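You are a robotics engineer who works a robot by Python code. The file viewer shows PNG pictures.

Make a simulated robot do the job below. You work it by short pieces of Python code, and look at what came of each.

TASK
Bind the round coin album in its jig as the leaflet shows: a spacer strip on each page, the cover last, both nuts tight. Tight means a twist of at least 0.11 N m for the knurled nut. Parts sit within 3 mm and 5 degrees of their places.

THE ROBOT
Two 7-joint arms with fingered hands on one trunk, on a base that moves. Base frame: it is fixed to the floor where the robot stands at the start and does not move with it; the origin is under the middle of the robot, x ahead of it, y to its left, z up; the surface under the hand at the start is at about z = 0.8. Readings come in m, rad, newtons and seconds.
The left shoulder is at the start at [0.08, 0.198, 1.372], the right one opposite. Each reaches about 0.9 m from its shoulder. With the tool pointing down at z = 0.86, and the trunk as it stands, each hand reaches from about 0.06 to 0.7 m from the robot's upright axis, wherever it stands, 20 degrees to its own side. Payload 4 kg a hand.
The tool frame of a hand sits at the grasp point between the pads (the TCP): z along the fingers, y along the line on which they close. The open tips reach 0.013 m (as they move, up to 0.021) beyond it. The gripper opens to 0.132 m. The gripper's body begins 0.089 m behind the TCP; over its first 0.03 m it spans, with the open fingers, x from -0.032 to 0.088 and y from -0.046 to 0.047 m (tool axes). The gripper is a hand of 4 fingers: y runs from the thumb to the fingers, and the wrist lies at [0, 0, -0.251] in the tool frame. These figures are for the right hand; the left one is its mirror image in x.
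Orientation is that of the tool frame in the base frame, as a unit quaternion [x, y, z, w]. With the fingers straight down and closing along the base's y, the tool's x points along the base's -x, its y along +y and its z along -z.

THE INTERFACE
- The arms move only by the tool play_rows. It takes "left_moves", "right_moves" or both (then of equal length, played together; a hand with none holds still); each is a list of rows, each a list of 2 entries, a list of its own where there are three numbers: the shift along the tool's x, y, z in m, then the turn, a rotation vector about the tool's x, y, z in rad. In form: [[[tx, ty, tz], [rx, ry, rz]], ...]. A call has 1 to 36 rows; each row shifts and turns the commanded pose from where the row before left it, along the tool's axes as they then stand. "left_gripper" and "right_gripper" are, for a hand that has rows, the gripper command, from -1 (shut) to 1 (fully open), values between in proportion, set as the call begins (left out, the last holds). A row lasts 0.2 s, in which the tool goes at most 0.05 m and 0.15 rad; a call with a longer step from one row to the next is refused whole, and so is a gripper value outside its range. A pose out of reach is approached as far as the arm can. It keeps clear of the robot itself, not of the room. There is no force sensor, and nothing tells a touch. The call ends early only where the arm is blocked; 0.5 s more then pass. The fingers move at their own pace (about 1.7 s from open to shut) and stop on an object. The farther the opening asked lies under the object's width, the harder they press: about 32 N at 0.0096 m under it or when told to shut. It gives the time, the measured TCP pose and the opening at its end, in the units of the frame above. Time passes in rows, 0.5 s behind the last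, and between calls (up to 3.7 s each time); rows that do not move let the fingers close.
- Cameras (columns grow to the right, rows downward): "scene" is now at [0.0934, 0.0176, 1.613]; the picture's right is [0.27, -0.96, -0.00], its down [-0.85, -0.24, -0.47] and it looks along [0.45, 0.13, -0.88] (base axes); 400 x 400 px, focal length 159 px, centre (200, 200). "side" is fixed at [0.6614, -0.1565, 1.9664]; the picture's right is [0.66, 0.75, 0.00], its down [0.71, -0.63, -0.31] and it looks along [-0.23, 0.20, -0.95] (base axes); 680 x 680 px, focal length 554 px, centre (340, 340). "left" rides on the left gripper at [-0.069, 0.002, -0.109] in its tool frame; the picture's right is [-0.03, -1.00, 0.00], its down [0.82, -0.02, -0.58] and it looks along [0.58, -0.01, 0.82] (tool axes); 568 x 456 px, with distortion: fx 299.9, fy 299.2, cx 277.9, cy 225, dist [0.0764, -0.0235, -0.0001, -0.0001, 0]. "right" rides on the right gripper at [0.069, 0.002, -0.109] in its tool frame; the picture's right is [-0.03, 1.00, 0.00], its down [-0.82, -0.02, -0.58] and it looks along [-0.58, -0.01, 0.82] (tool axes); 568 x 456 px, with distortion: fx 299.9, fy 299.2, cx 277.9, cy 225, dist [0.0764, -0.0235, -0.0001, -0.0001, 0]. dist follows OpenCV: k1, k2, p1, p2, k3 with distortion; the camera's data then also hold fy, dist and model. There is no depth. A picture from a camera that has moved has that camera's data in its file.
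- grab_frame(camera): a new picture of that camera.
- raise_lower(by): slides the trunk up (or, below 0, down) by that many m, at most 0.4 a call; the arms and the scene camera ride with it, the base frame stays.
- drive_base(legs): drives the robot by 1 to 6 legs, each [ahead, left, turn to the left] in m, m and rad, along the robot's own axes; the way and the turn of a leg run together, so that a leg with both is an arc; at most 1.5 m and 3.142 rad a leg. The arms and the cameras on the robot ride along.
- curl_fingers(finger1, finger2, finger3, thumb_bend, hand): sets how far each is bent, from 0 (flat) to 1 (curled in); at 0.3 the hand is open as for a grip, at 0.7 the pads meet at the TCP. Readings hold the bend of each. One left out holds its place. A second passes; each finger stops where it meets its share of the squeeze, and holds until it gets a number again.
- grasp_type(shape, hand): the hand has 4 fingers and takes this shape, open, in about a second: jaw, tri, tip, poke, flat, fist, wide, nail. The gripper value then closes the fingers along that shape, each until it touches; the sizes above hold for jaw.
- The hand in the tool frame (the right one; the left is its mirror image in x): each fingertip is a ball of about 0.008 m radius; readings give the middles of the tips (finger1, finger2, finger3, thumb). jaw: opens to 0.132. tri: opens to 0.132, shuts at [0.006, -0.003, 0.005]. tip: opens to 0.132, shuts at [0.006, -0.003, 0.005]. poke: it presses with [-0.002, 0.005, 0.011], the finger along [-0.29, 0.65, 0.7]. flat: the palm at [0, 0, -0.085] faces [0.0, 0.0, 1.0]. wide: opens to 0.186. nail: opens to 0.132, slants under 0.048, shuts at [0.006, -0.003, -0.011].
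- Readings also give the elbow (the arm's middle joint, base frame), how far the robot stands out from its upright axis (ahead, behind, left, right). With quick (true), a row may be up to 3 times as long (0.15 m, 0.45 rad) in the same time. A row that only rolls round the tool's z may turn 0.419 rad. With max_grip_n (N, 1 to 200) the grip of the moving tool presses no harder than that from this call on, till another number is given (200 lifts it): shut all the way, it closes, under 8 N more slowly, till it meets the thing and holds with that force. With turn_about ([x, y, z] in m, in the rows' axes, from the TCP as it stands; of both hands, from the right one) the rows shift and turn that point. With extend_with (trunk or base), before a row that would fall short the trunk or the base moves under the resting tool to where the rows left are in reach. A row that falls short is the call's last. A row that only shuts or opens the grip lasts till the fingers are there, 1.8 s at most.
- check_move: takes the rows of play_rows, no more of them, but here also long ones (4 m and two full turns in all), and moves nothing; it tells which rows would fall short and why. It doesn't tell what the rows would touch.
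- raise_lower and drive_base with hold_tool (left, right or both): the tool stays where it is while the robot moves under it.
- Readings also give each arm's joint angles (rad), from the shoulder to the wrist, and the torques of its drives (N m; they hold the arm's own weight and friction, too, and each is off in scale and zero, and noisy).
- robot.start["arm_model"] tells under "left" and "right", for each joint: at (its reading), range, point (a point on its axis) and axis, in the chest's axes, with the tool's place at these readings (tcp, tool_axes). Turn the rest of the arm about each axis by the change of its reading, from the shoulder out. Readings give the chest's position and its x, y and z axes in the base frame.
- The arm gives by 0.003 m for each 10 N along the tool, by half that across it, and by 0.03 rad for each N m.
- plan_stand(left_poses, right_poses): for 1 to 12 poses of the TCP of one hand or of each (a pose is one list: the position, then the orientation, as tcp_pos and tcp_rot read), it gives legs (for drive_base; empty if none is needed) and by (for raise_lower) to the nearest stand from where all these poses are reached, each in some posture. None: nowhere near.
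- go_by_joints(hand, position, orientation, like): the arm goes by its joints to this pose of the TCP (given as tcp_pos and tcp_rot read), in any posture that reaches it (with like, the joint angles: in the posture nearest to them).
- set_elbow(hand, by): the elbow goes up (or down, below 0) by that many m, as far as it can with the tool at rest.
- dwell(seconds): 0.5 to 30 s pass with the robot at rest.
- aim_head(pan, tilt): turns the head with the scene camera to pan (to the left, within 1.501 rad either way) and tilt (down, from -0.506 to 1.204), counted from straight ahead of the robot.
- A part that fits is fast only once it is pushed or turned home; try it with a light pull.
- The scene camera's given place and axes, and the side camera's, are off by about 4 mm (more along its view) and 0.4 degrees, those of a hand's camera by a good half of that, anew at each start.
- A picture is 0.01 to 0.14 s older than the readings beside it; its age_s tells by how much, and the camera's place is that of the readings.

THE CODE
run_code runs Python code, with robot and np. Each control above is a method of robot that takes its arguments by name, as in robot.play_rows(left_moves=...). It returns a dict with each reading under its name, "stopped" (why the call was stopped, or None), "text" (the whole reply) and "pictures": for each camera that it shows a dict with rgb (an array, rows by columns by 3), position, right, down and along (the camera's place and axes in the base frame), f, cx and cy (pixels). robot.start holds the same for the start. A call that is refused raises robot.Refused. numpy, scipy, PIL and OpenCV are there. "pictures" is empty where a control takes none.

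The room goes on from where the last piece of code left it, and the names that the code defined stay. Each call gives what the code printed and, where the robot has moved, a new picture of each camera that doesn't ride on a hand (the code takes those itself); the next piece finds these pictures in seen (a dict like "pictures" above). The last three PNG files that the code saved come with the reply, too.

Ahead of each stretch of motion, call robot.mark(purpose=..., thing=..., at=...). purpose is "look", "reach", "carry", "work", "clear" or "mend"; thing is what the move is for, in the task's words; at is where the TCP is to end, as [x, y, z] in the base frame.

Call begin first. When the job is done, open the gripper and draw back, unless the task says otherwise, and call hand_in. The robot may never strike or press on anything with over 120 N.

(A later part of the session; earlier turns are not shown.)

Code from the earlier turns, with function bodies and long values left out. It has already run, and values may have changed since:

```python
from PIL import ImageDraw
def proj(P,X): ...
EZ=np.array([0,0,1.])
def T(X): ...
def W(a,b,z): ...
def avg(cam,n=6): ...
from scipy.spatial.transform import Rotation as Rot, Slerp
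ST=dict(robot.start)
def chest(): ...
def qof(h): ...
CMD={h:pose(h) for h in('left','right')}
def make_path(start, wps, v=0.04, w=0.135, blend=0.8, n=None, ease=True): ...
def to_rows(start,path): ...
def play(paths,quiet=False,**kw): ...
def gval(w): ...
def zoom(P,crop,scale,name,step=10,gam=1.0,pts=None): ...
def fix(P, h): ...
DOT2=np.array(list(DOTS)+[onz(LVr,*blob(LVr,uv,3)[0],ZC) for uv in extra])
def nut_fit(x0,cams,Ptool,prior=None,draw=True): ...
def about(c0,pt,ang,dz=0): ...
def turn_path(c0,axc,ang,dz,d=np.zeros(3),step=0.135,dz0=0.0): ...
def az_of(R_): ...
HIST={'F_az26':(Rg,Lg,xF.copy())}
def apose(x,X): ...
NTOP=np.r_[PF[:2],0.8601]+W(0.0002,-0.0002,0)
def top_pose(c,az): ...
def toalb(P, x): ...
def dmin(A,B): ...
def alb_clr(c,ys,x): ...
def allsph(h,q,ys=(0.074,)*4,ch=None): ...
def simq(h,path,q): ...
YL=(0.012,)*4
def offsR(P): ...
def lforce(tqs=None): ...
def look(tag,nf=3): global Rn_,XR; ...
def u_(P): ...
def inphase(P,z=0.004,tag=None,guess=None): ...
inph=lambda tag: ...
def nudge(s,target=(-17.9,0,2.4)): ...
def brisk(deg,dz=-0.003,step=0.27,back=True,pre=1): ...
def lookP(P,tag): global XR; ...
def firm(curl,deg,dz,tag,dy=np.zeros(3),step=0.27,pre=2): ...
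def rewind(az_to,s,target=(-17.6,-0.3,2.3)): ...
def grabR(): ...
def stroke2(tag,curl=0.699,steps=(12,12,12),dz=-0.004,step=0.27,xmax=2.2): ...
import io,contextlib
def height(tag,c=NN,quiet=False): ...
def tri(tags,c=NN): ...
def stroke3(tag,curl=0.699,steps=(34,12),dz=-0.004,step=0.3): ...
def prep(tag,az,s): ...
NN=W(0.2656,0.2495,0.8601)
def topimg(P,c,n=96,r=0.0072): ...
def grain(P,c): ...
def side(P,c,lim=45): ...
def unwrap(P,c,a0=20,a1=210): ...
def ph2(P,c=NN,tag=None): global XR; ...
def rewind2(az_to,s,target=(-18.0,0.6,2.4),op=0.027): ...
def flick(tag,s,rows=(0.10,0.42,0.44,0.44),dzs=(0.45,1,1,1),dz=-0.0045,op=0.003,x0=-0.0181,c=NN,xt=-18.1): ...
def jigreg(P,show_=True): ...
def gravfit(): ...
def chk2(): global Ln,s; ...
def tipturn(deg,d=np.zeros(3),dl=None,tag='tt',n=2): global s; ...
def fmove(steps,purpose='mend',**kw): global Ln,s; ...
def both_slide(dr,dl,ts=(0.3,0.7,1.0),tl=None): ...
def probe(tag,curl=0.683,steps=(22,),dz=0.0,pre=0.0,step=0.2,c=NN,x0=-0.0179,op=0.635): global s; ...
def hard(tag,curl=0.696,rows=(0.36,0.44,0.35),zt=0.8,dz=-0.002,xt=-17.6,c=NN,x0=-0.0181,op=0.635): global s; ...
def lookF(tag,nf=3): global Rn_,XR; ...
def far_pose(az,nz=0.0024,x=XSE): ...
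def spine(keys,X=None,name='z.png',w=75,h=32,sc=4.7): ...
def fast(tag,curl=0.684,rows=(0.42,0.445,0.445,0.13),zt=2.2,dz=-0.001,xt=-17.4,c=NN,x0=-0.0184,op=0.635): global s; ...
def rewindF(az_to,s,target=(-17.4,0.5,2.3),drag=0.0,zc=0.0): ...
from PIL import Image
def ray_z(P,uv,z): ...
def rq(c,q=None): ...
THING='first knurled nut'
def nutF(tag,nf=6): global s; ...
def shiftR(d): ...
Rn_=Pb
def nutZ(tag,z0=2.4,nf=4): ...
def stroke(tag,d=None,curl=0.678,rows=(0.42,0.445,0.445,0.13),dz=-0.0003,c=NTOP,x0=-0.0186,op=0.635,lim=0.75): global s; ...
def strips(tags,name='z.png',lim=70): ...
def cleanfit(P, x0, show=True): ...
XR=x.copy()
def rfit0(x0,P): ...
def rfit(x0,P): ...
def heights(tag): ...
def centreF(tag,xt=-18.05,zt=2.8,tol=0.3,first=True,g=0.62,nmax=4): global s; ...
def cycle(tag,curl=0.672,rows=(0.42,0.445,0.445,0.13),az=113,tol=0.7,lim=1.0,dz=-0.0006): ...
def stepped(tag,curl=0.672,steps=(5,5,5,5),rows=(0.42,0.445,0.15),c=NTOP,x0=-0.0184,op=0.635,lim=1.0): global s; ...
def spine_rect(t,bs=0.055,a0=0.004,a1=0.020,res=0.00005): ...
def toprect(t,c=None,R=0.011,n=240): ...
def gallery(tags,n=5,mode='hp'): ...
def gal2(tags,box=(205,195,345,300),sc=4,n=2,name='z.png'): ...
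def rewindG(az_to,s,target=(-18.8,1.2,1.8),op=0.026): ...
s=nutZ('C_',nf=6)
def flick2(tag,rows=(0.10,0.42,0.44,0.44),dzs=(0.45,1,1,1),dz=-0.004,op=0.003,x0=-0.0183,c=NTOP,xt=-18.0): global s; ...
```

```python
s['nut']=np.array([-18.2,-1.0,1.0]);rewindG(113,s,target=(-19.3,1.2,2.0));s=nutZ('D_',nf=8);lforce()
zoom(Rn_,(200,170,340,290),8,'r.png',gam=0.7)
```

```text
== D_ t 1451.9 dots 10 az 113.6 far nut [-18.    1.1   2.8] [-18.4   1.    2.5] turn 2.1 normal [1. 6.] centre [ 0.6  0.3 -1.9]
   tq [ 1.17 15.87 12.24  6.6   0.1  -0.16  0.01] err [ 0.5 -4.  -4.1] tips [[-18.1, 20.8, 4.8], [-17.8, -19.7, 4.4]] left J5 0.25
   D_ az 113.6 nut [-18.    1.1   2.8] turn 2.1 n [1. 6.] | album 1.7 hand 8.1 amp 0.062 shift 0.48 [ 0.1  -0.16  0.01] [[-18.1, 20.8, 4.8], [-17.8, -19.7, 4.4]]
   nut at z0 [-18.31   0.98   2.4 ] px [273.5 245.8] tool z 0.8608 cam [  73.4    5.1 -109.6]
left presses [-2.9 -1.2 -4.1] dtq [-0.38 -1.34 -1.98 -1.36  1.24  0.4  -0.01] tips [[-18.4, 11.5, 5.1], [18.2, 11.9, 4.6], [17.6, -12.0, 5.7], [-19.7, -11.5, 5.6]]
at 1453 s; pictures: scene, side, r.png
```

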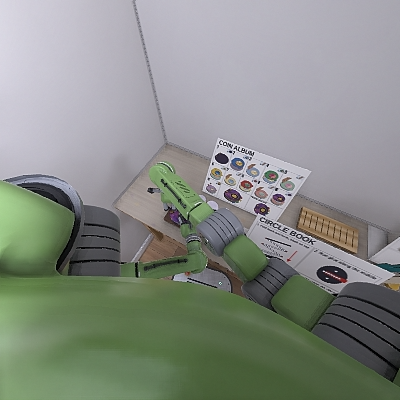

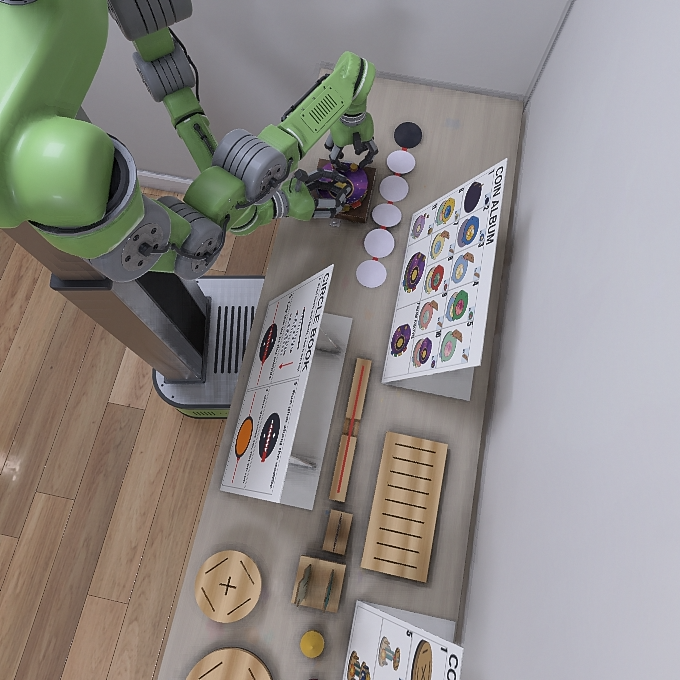

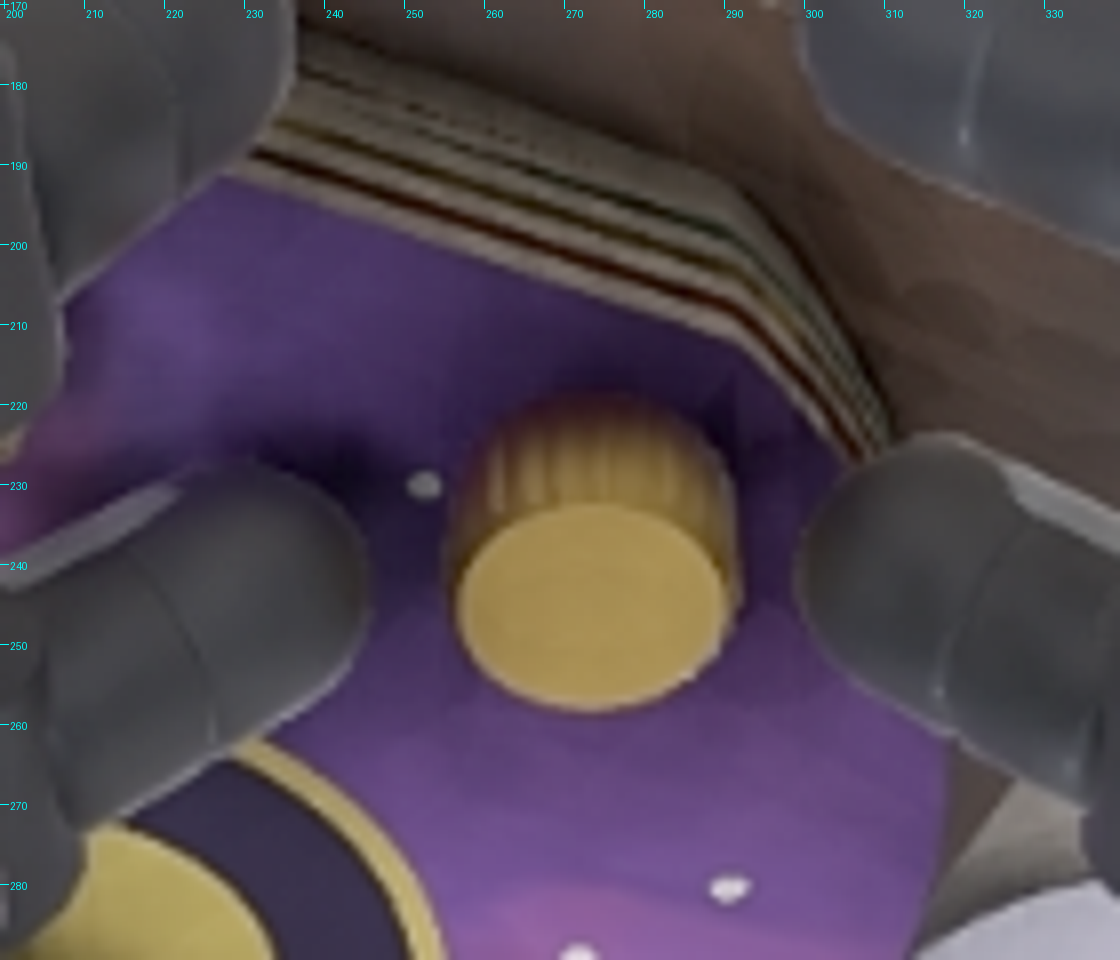

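```python
with contextlib.redirect_stdout(io.StringIO()): ok=centreF('D_',tol=0.5,g=0.85,zt=2.6,nmax=2)
print('before: phase %.1f az %.1f'%(s['ph'],s['az']),np.round(s['nut'],1),'turn %.1f'%s['turn'],ok)
if ok: stepped('D',curl=0.677,steps=(-7,),rows=(0.42,0.445,0.445,0.13),lim=1.1)
```

```text
before: phase 1.1 az 113.8 [-17.   -0.4   2.1] turn 2.0 False
at 1458 s; pictures: scene, side
```

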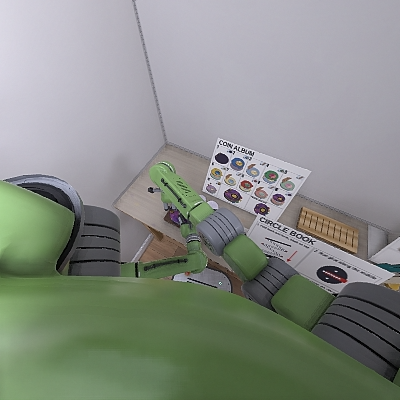

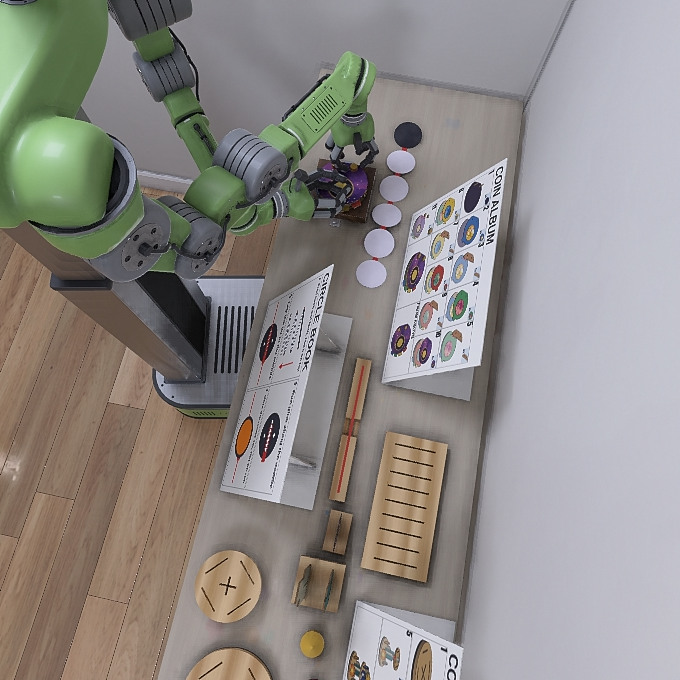

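```python
ok=centreF('D2_',tol=0.5,g=0.7,zt=2.5,nmax=2)
print('before: phase %.1f az %.1f'%(s['ph'],s['az']),np.round(s['nut'],1),'turn %.1f'%s['turn'],ok)
if ok: stepped('D',curl=0.677,steps=(-7,),rows=(0.42,0.445,0.445,0.13),lim=1.1)
```

```text
== D2_ t 1457.1 dots 8 az 113.9 far nut [-16.8  -0.3   2.2] [-17.2  -0.5   1.9] turn 2.0 normal [2. 4.] centre [ 0.1  0.5 -1.4]
   tq [ 1.45 15.34 12.88  6.9   0.07 -0.14 -0.01] err [ 1.3 -3.3 -3.9] tips [[-18.1, 20.8, 4.8], [-18.6, -20.8, 5.0]] left J5 0.12
  D2_ az 113.9 nut [-16.8  -0.3   2.2] turn 2.0 n [2. 4.] | album 0.9 hand 7.1 amp 0.047 shift 0.48 [ 0.07 -0.14 -0.01] [[-18.1, 20.8, 4.8], [-18.6, -20.8, 5.0]]
   nut at z0 [-17.58  -0.49   2.4 ] px [270.4 244.7] tool z 0.8608 cam [  73.4    5.1 -109.6]
   off [ 0.74 -0.17 -0.45]
   off [ 0.1  -0.02  0.42]
before: phase 1.3 az 113.8 [-18.1  -0.2   2.9] turn 1.9 True
   Dp az 114.4 nut [-18.4   0.3   4. ] turn 1.3 n [0. 6.] | album 1.8 hand 7.4 amp 0.064 (1459.9, [-0.02, -0.11, -0.02], [[-18.6, 15.0, 6.7], [-18.0, -14.9, 5.9]])
   D0 az 121.7 nut [-18.6   0.7   3.7] turn 1.2 n [2. 6.] | album 1.2 hand 14.5 amp 0.062 (1460.9, [0.29, 0.04, 0.02], [[-18.3, 16.0, 6.6], [-18.0, -14.9, 5.9]])
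   D1 az 38.4 nut [-18.1   0.3   3.2] turn 1.4 n [-0.  2.] | album 4.0 hand 10.6 amp 0.038 (1462.3, [0.41, -0.12, -0.06], [[-18.3, 16.0, 6.6], [-18.0, -14.9, 5.9]])
== Do t 1463.1 dots 8 az 38.7 far nut [-18.3   0.    3.2] [-18.5   0.4   3.1] turn 1.5 normal [2. 3.] centre [ 0.5  0.8 -2.4]
   tq [ 1.52 16.39 11.93  7.12  0.03 -0.03 -0.07] err [ 0.5 -3.3 -3.3] tips [[-17.4, 19.1, 7.0], [-17.7, -19.7, 5.1]] left J5 0.11
   Do az 38.7 nut [-18.3   0.    3.2] turn 1.5 n [2. 3.] | album 4.6 hand 11.0 amp 0.036 shift 0.40 [ 0.03 -0.03 -0.07] [[-17.4, 19.1, 7.0], [-17.7, -19.7, 5.1]]
   nut at z0 [-17.93   0.38   2.4 ] px [272.3 245.3] tool z 0.8610 cam [  73.4    5.1 -109.6]
at 1465 s; pictures: scene, side
```

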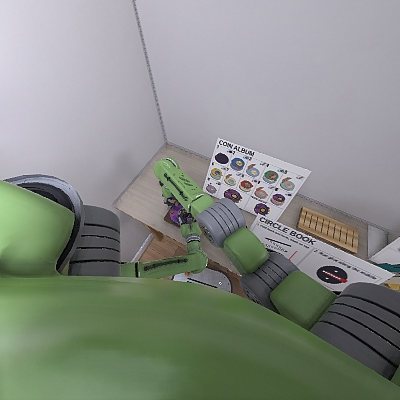

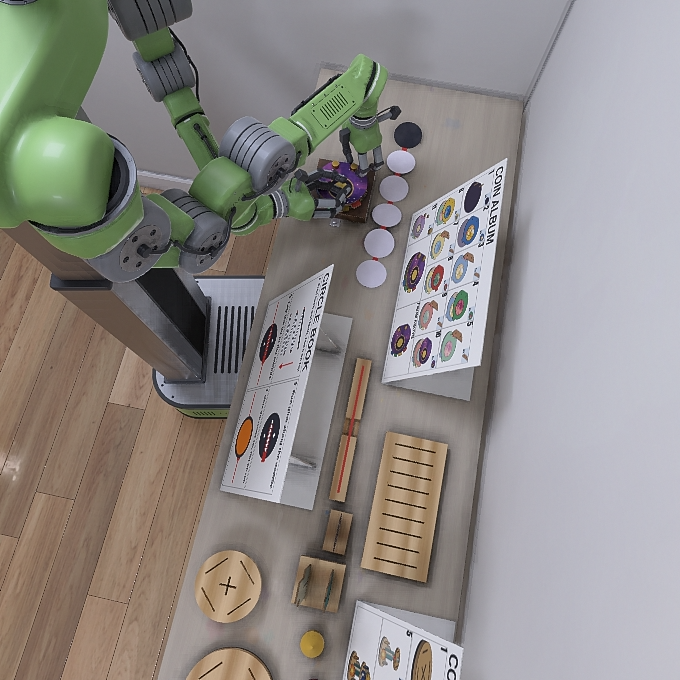

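```python
def phase_of(t,c):
    Pg=HIST[t][0];Pg=toalb(Pg,cleanfit(Pg,np.zeros(12),show=False))
    with contextlib.redirect_stdout(io.StringIO()): y=nut_fit(np.r_[c,0,0],[Pg],Pg,draw=False)
    u=y[:3]-Pg['position'];u/=np.linalg.norm(u);d=y[:3]-c;d-=u*(d@u);a_,v,w=side(Pg,c+d,55);cc=(w*v*np.exp(-1j*np.radians(24*a_))).sum()/w.sum()
    return '%.1f (%.0f)'%(-np.degrees(np.angle(cc))/24%15,2000*abs(cc))
for t in ('mo','no','oo','ro','so','to','yo','Ao','Bo','Co','D1','Do'): print(t,'az %.0f'%az_of(HIST[t][0]['toolR']),'near',phase_of(t,NN),'far',phase_of(t,NTOP))
Rn_=fix(avg('right',10),'right');zoom(Rn_,(190,150,350,320),7,'r.png',gam=0.6)
Ln_=fix(avg('left',6),'left');Image.fromarray(np.clip(255*(np.clip(Ln_['rgb'],0,255)/255)**0.75,0,255).astype(np.uint8)).resize((1136,912),Image.BICUBIC).save('l.png')
```

```text
mo az 35 near 1.3 (55) far 1.1 (25)
no az 30 near 1.6 (40) far 7.7 (25)
oo az 31 near 2.9 (31) far 5.8 (28)
ro az 33 near 5.5 (51) far 2.5 (28)
so az 28 near 4.7 (22) far 3.2 (28)
to az 36 near 4.6 (61) far 8.8 (27)
yo az 30 near 4.9 (50) far 6.7 (31)
Ao az 35 near 5.0 (62) far 9.0 (35)
Bo az 38 near 4.6 (59) far 2.5 (29)
Co az 32 near 4.8 (39) far 4.0 (34)
D1 az 38 near 5.7 (72) far 4.0 (38)
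Do az 39 near 5.6 (55) far 4.6 (37)
at 1466 s; pictures: r.png, l.png
```

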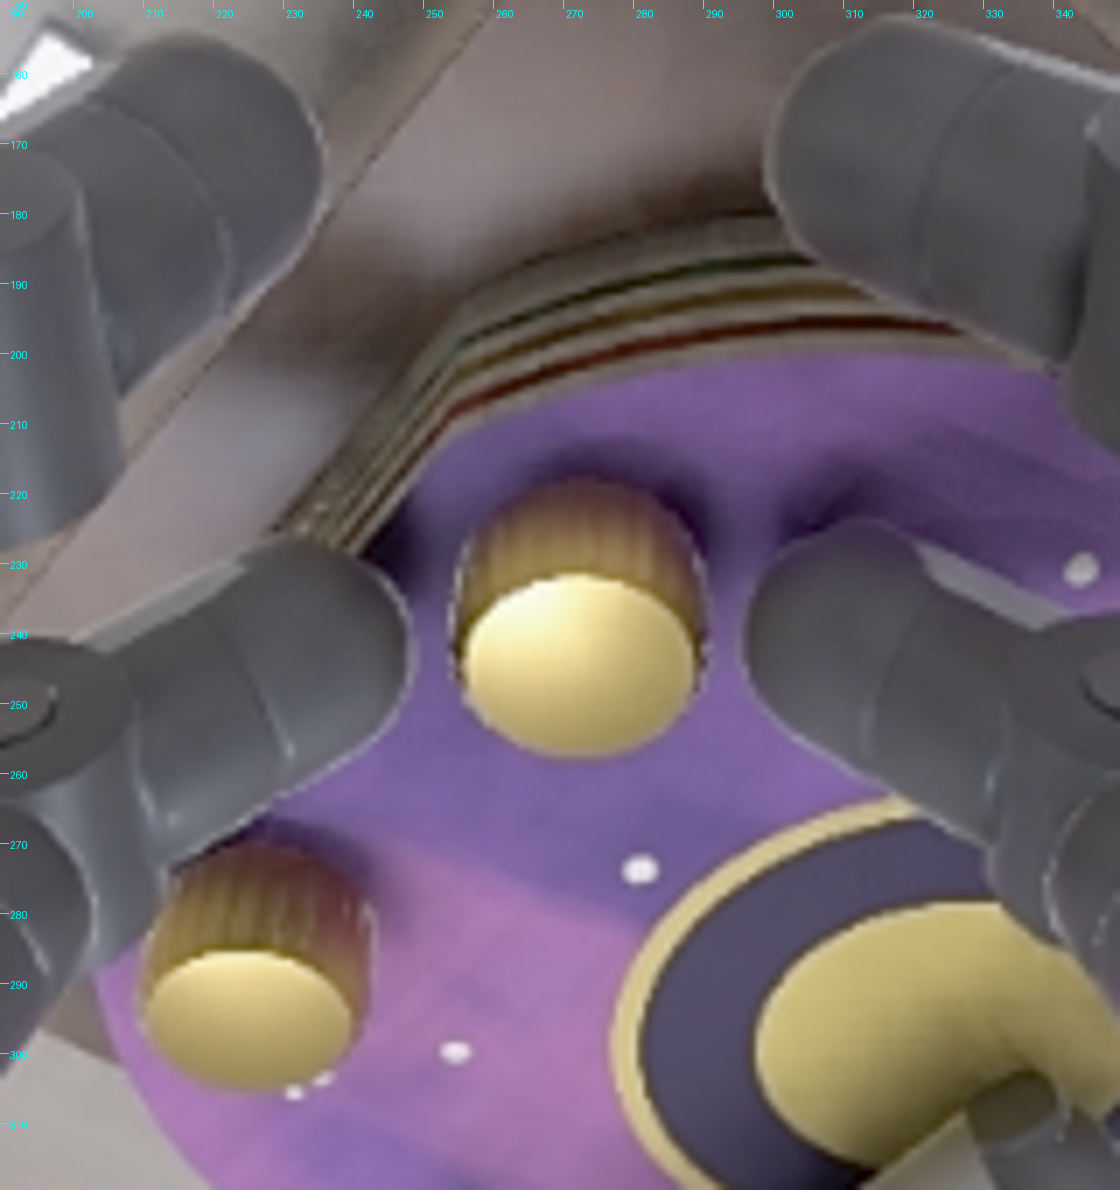

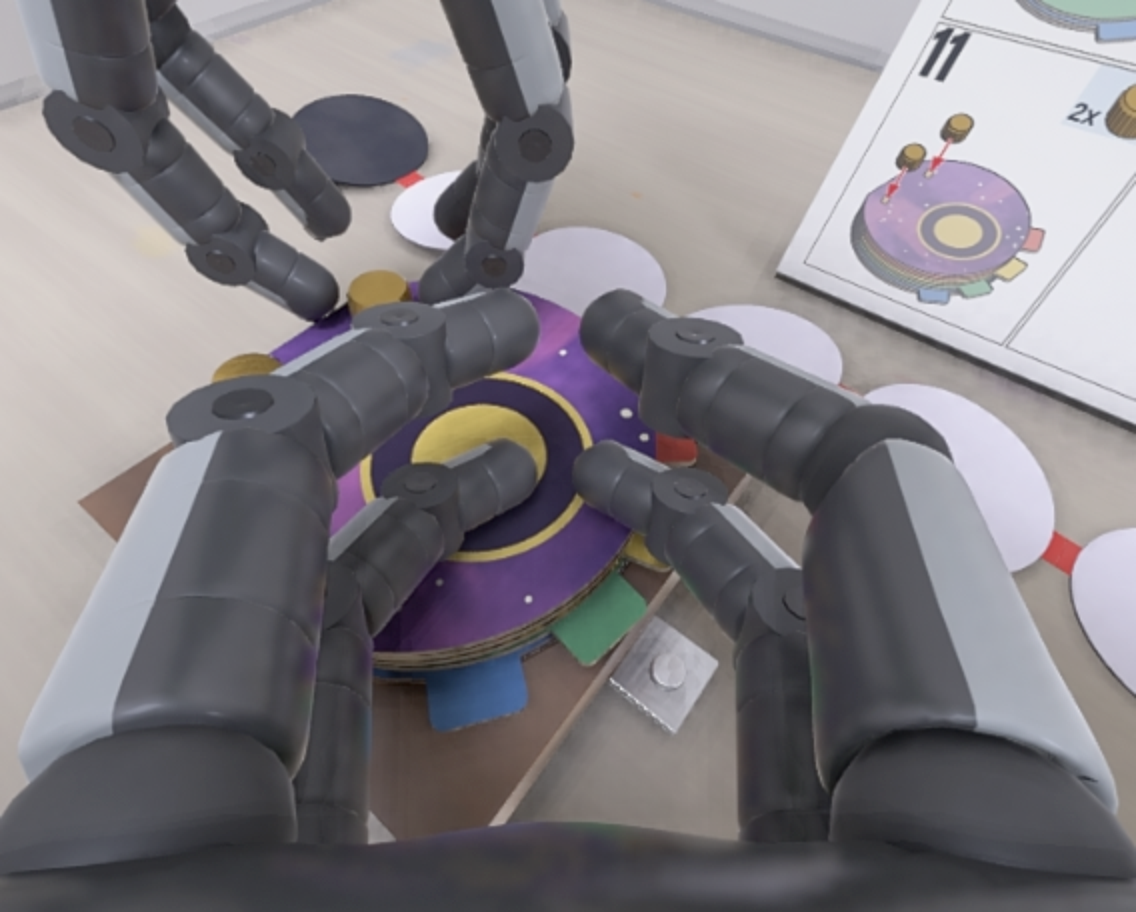

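```python
XR=cleanfit(Rn_,XR);XN=XR.copy();ch=chest();c0=CMD['right'];of=offsR(Rn_);print(np.round(1000*T(of[0]),1),np.round(Rot.from_matrix(of[1]).as_rotvec(),3))
OF=W(0.0012,-0.0030,-0.0033)
def near_pose(az,nz,x): Rt=top_pose(np.zeros(3),az)[1];return apose(x,NN)-Rt@np.array([-0.0175,0,nz])-OF,Rt
cN=near_pose(141,0.0050,XN)
up=(c0[0]+EZ*0.016,c0[1]);hv=(cN[0]+EZ*0.012,cN[1]);mid=((up[0]+hv[0])/2+W(0.004,0.008,0.001),top_pose(np.zeros(3),90)[1])
pa=make_path(c0,[(up[0],up[1],0.009),mid,hv,(cN[0],cN[1],0.007)],blend=0.6);print(len(pa))
print([float(alb_clr((c[0]+OF,c[1]),(0.0205,)*4,XN)) for c in pa])
Ls=allsph('left',qof('left'),YL);qr=simq('right',[(c[0]+OF,c[1]) for c in pa],qof('right'))
print([round(1000*float(dmin(allsph('right',q_,(0.0205,)*4),Ls))) for q_ in qr])
axc=cN[0]+cN[1]@np.array([-0.018,0,0.005]);tw=[about((cN[0]-EZ*0.003,cN[1]),axc,np.radians(d),0) for d in (0,20,40,60,72,80)]
q2=simq('right',[(c[0]+OF,c[1]) for c in tw],qr[-1]);print([round(1000*float(dmin(allsph('right',q_,(0.021,)*4),Ls))) for q_ in q2],[float(alb_clr((c[0]+OF+EZ*0.004,c[1]),(0.022,)*4,XN)) for c in tw])
print(robot.check_move(right_moves=to_rows(c0,pa))['text'][:60])
```

```text
dots 6 of 6 rms 0.19 nuts [[-52.6, -27.0, 2.6], [-18.3, 0.0, 3.2]] centre [0.288  0.211  0.8464] normal [2. 3.] turn 1.5
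[ 1.1 -3.  -4.2] [-0.003  0.013  0.017]
19
[3.5, 6.0, 9.5, 9.5, 8.3, 7.3, 6.6, 6.4, 6.3, 6.0, 5.6, 5.2, 5.0, 5.6, 6.7, 7.3, 5.2, 3.5, 2.9]
[35, 36, 37, 38, 40, 43, 45, 48, 46, 42, 37, 31, 26, 22, 17, 14, 12, 11, 11]
[10, 24, 39, 38, 30, 24] [3.9, 3.9, 3.0, 3.3, 4.0, 2.3]
every row is in reach
right fingertips at the last pose, as
at 1466 s; pictures: scene, side
```

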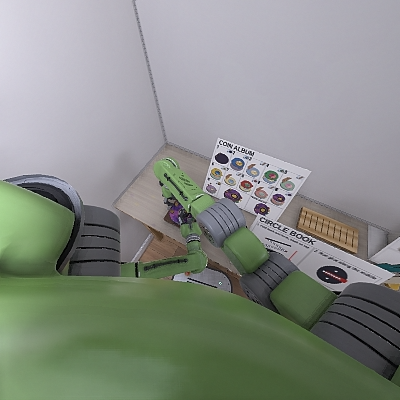

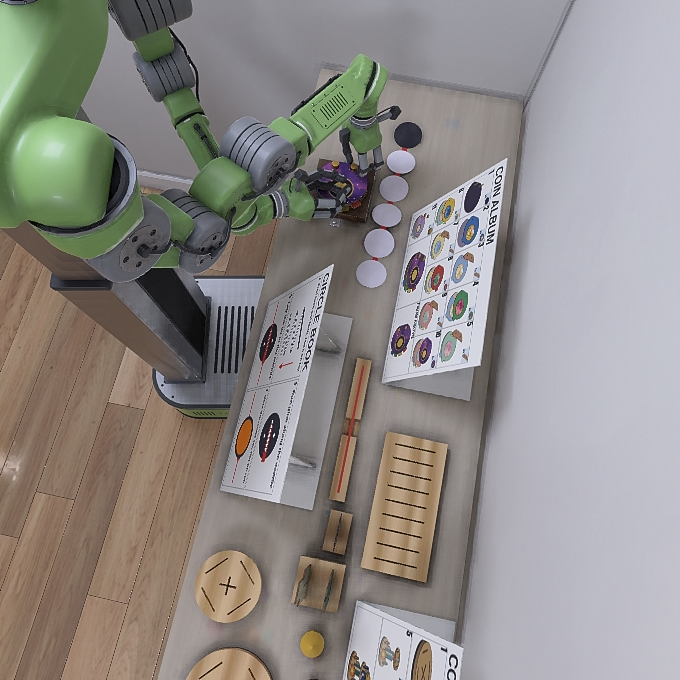

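```python
THING='second knurled nut'
robot.mark(purpose='reach',thing=THING,at=[float(v) for v in pa[-1][0]])
r=play({'right':pa},quiet=True,right_gripper=gval(0.026));print(r['stopped'])
def nutN(tag,nf=6,z0=2.4):
    global s
    s=look(tag,nf);s['ph']=ph2(Rn_,NN,tag=tag);Pg,_,c=HIST[tag];n2=1000*(c[:3]-Pg['toolp'])@Pg['toolR'];s['nut']=(s['nut']+n2)/2
    cam=1000*(Rn_['position']-Rn_['toolp'])@Rn_['toolR'];v=n2-cam;s['p']=cam+v*(z0-cam[2])/v[2];print('   nut',np.round(s['nut'],1),'at z0',np.round(s['p'],2));return s
XR=XN.copy();s=nutN('E_');lforce()
zoom(Rn_,(60,0,500,380),3,'r.png',pts=proj(Rn_,apose(XR,DOT2)),gam=0.8)
```

```text
None
== E_ t 1470.3 dots 8 az 138.5 nut [-17.9  -0.3   2.8] turn 1.3 normal [2. 6.] centre [-1.   1.3 -1.3] | knurl album 5.0 hand 1.5 (0.029)
   tq [ 0.75 14.07 12.41  7.11  0.09 -0.08  0.04] err [ 0.1 -3.7 -4.3] tips [[-18.2, 21.1, 6.0], [-17.8, -20.8, 5.1]] left J5 0.17
   E_ az 138.5 nut [-17.9  -0.3   2.8] turn 1.3 n [2. 6.] | album 1.9 hand 13.4 amp 0.029 shift 0.47 [ 0.09 -0.08  0.04] [[-18.2, 21.1, 6.0], [-17.8, -20.8, 5.1]]
   nut [-18.   -0.5   2.7] at z0 [-18.01  -0.64   2.4 ]
left presses [-2.  -0.3 -4.1] dtq [-0.07 -1.06 -2.1  -1.36  1.16  0.43  0.01] tips [[-18.4, 11.5, 5.1], [18.2, 11.9, 4.6], [17.6, -12.0, 5.7], [-19.7, -11.5, 5.6]]
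at 1470 s; pictures: scene, side, r.png
```

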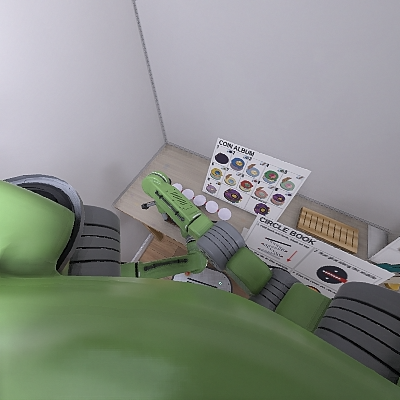

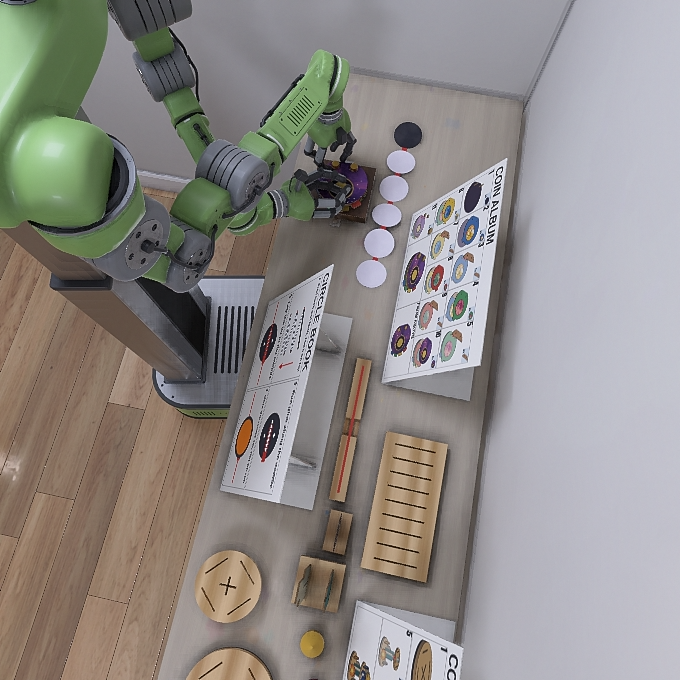

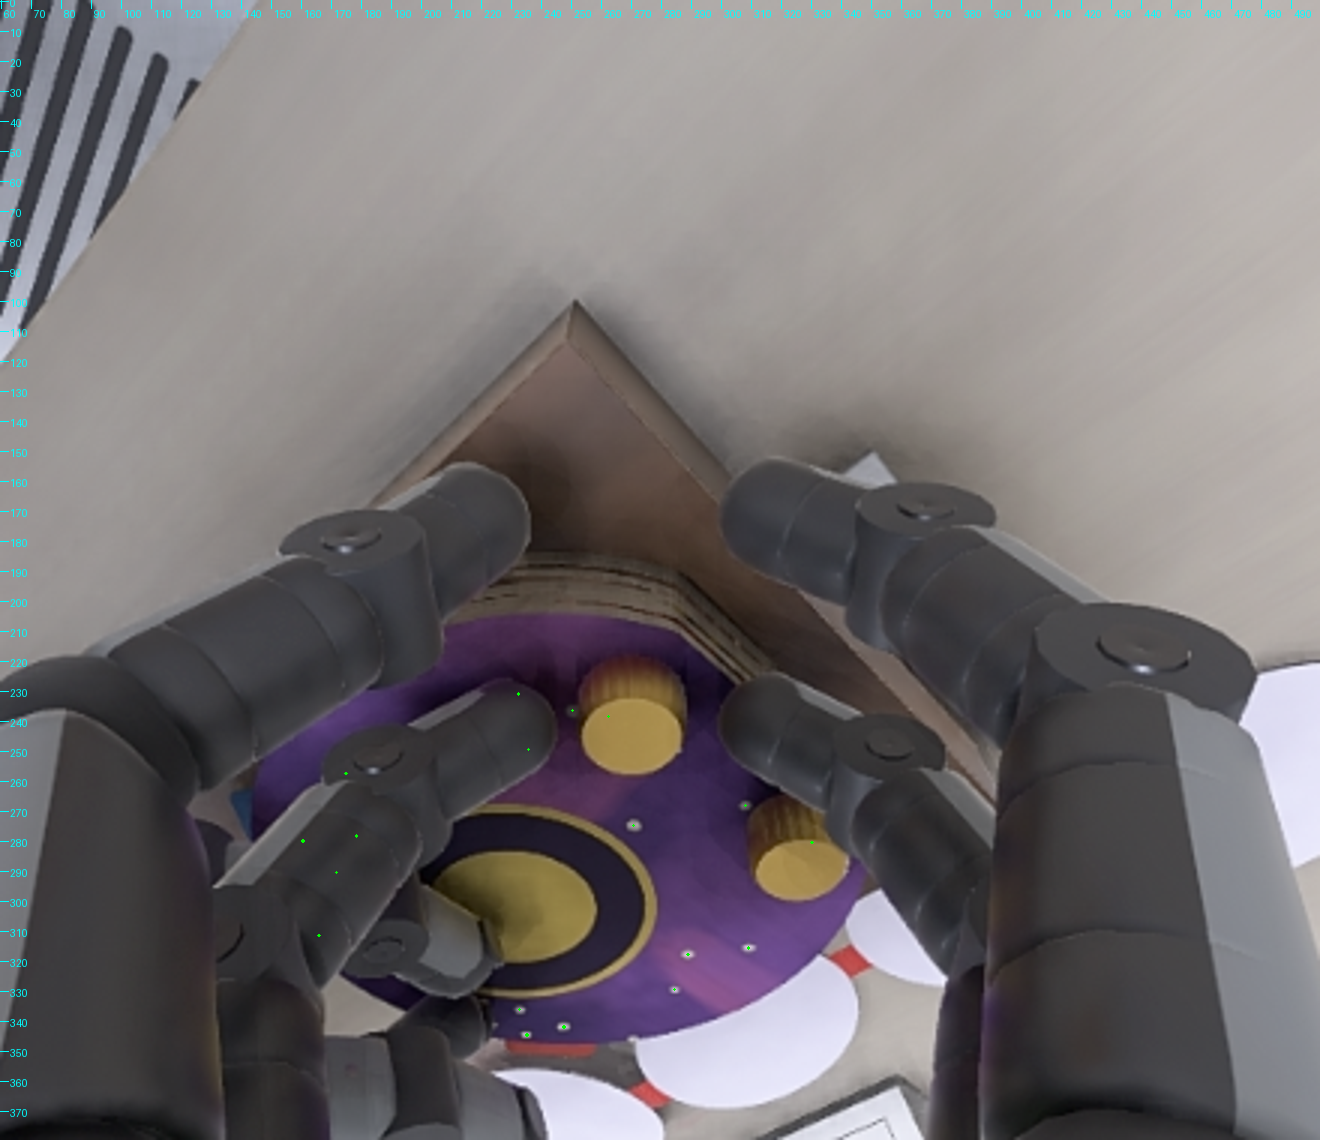

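```python
stepped('E',curl=0.677,steps=(7.5,-7.5),rows=None,c=NN,lim=1.1)
```

```text
Ep az 138.6 nut [-18.7   0.1   4.4] turn 1.2 n [1. 8.] | album 0.8 hand 12.2 amp 0.032 (1471.3, [0.02, -0.06, -0.02], [[-18.1, 15.0, 5.8], [-18.3, -14.9, 6.3]])
   E0 az 131.6 nut [-19.    0.3   3.9] turn 0.9 n [1. 7.] | album 1.9 hand 5.2 amp 0.043 (1471.9, [-0.25, -0.28, -0.1], [[-18.1, 15.0, 5.8], [-18.3, -14.9, 6.3]])
   E1 az 139.4 nut [-19.   -0.1   3.7] turn 0.8 n [1. 7.] | album 1.2 hand 11.9 amp 0.037 (1472.5, [0.11, 0.09, -0.03], [[-18.3, 14.4, 4.7], [-18.3, -14.9, 6.3]])
== Eo t 1473.9 dots 8 az 139.8 nut [-17.9  -0.3   2.4] turn 0.4 normal [2. 7.] centre [-0.   1.6 -1.5] | knurl album 5.3 hand 0.5 (0.027)
   tq [ 1.27 13.77 11.85  6.67  0.1   0.06 -0.08] err [ 0.4 -2.8 -5. ] tips [[-17.4, 19.2, 5.0], [-18.3, -20.7, 5.1]] left J5 0.18
   Eo az 139.8 nut [-17.9  -0.3   2.4] turn 0.4 n [2. 7.] | album 2.0 hand 12.2 amp 0.031 shift 0.47 [ 0.1   0.06 -0.08] [[-17.4, 19.2, 5.0], [-18.3, -20.7, 5.1]]
at 1475 s; pictures: scene, side
```

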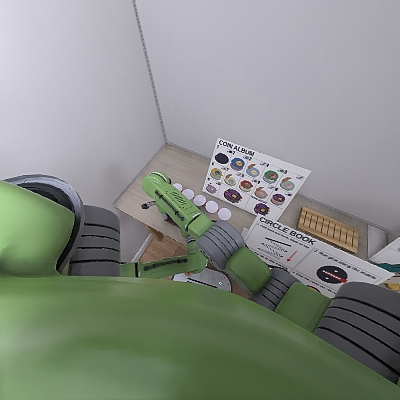

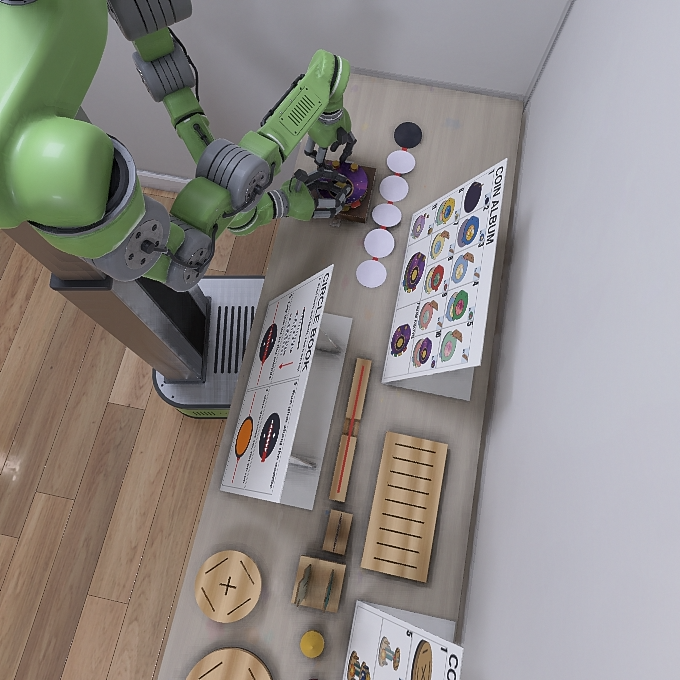

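```python
s=nutN('F0')
flick2('G',rows=(0.10,0.42,0.44,0.36),dz=-0.004,x0=-0.0181,c=NN,xt=-17.3)
gal2(['Ge','Go'],name='c.png');zoom(Rn_,(60,0,500,380),3,'r.png',pts=proj(Rn_,apose(XR,DOT2)),gam=0.8)
```

```text
== F0 t 1473.9 dots 8 az 139.8 nut [-17.9  -0.3   2.4] turn 0.4 normal [2. 7.] centre [-0.1  1.6 -1.5] | knurl album 5.2 hand 0.5 (0.024)
   tq [ 1.27 13.77 11.85  6.67  0.1   0.06 -0.08] err [ 0.4 -2.8 -5. ] tips [[-17.4, 19.2, 5.0], [-18.3, -20.7, 5.1]] left J5 0.18
   F0 az 139.8 nut [-17.9  -0.3   2.4] turn 0.4 n [2. 7.] | album 1.9 hand 12.1 amp 0.029 shift 0.48 [ 0.1   0.06 -0.08] [[-17.4, 19.2, 5.0], [-18.3, -20.7, 5.1]]
   nut [-18.   -0.5   2.3] at z0 [-18.34  -0.71   2.4 ]
end (1476.3, [0.42, -2.3, 0.07], [[-17.6, 11.6, 4.1], [-18.3, -11.2, 3.5]], 0.62) 
open (1477.5, [0.65, 0.22, 0.06], [[-18.0, 20.6, 4.6], [-18.6, -21.2, 5.8]], 0.14)
risen (1478.1, [0.18, -0.09, -0.04], [[-18.0, 20.6, 4.6], [-18.6, -21.2, 5.8]], 0.22)
   Ge az 60.7 nut [-28.3   0.    4.2] turn 3.6 n [2. 5.] | album 13.1 hand 12.4 amp 0.011 shift 0.67 [ 0.18 -0.09 -0.04] [[-18.0, 20.6, 4.6], [-18.6, -21.2, 5.8]]
== Go t 1478.1 dots 5 az 61.5 nut [-18.9  -1.    1.7] turn 2.9 normal [3. 4.] centre [ 1.4  0.1 -2.3] | knurl album 3.5 hand 2.0 (0.052)
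   tq [ 1.04 13.85 11.04  6.22  0.18 -0.09 -0.04] err [ 1.  -3.5 -4.7] tips [[-18.0, 20.6, 4.6], [-18.6, -21.2, 5.8]] left J5 0.22
   Go az 61.5 nut [-18.9  -1.    1.7] turn 2.9 n [3. 4.] | album 3.8 hand 2.3 amp 0.064 shift 0.45 [ 0.18 -0.09 -0.04] [[-18.0, 20.6, 4.6], [-18.6, -21.2, 5.8]]
at 1479 s; pictures: scene, side, c.png, r.png
```

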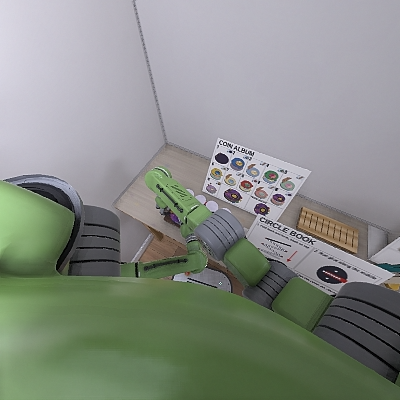

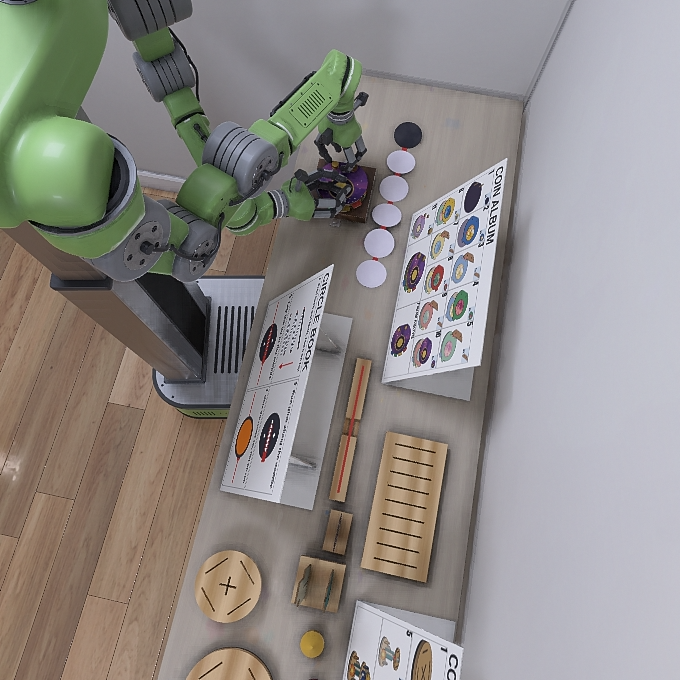

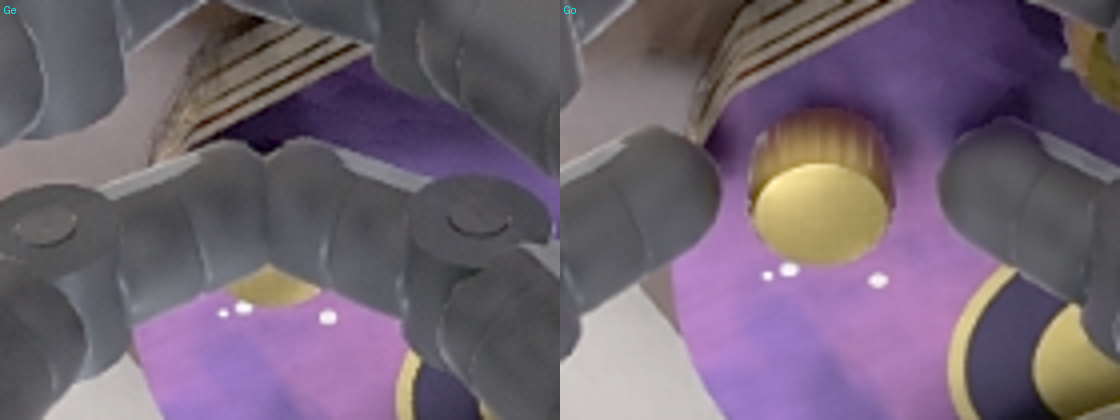

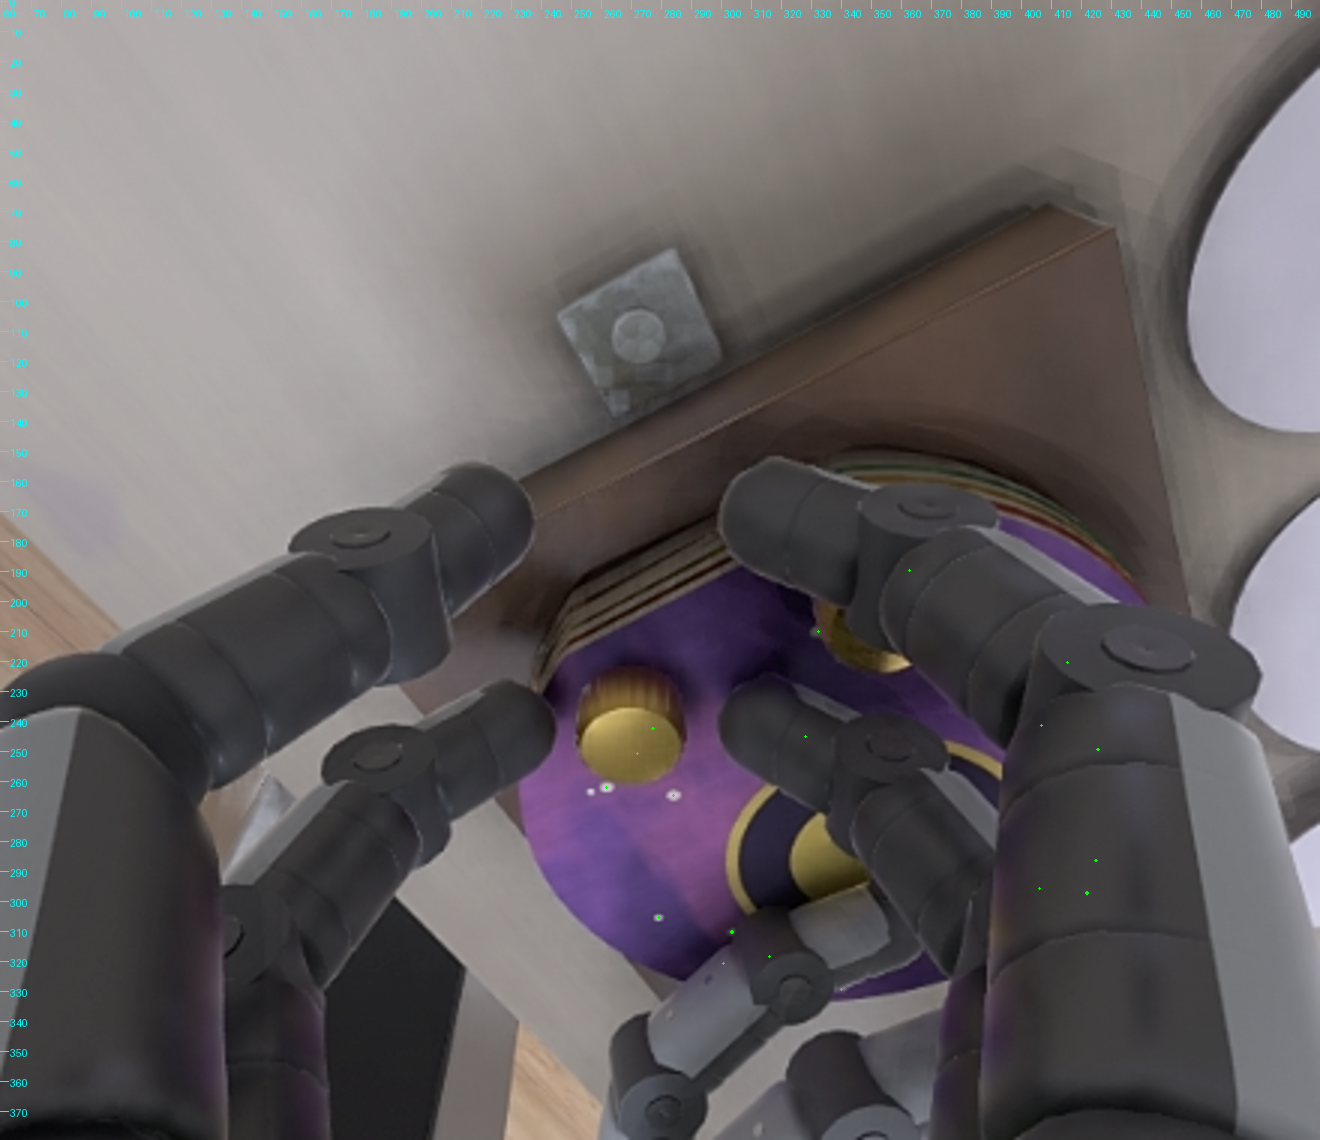

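```python
XN=XR.copy();c0=CMD['right'];OF=W(0.0010,-0.0032,-0.0040)
pf=far_pose(117,nz=0.0038,x=XN);cF=(pf[0]-OF,pf[1])
up=(c0[0]+EZ*0.017,c0[1]);hv=(cF[0]+EZ*0.0135,cF[1])
pa=make_path(c0,[(up[0],up[1],0.009),hv,(cF[0],cF[1],0.007)],blend=0.55);print(len(pa))
cl_=[float(alb_clr((c[0]+OF,c[1]),(0.0205,)*4,XN)) for c in pa];print(cl_)
Ls=allsph('left',qof('left'),YL);qr=simq('right',[(c[0]+OF,c[1]) for c in pa],qof('right'));d_=[round(1000*float(dmin(allsph('right',q_,(0.0205,)*4),Ls))) for q_ in qr];print(d_)
assert min(cl_[2:-2])>3 and min(d_)>9 and robot.check_move(right_moves=to_rows(c0,pa))['text'].startswith('every')
THING='first knurled nut';robot.mark(purpose='reach',thing=THING,at=[float(v) for v in pa[-1][0]])
r=play({'right':pa},quiet=True);print(r['stopped']);s=nutZ('H_',nf=6);lforce()
zoom(Rn_,(60,0,500,380),3,'r.png',pts=proj(Rn_,apose(XR,DOT2)),gam=0.8)
```

```text
13
[2.8, 5.2, 8.6, 7.5, 6.3, 5.8, 5.3, 5.0, 5.5, 6.7, 4.6, 3.3, 1.7]
[27, 28, 30, 34, 39, 43, 38, 33, 28, 25, 23, 22, 22]
None
== H_ t 1486.3 dots 7 az 114.2 far nut [-20.2  -0.9   6.7] [-20.8  -0.7   6.3] turn 1.8 normal [-39.  16.] centre [ 0.4 -1.8 -5.4]
   tq [ 1.17 15.54 12.56  6.95  0.05 -0.03  0.01] err [ 1.  -3.5 -2.8] tips [[-18.0, 20.6, 4.6], [-18.6, -21.2, 5.8]] left J5 0.33
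   H_ az 114.2 nut [-20.2  -0.9   6.7] turn 1.8 n [-39.  16.] | album 3.3 hand 9.1 amp 0.051 shift 0.78 [ 0.05 -0.03  0.01] [[-18.0, 20.6, 4.6], [-18.6, -21.2, 5.8]]
   nut at z0 [-17.63  -0.48   2.4 ] px [270.4 244.8] tool z 0.8615 cam [  73.4    5.1 -109.6]
left presses [-2.2 -1.  -4.8] dtq [-0.44 -1.58 -2.21 -1.45  1.32  0.34 -0.01] tips [[-18.4, 11.5, 5.1], [18.2, 11.9, 4.6], [17.6, -12.0, 5.7], [-19.7, -11.5, 5.6]]
at 1487 s; pictures: scene, side, r.png
```

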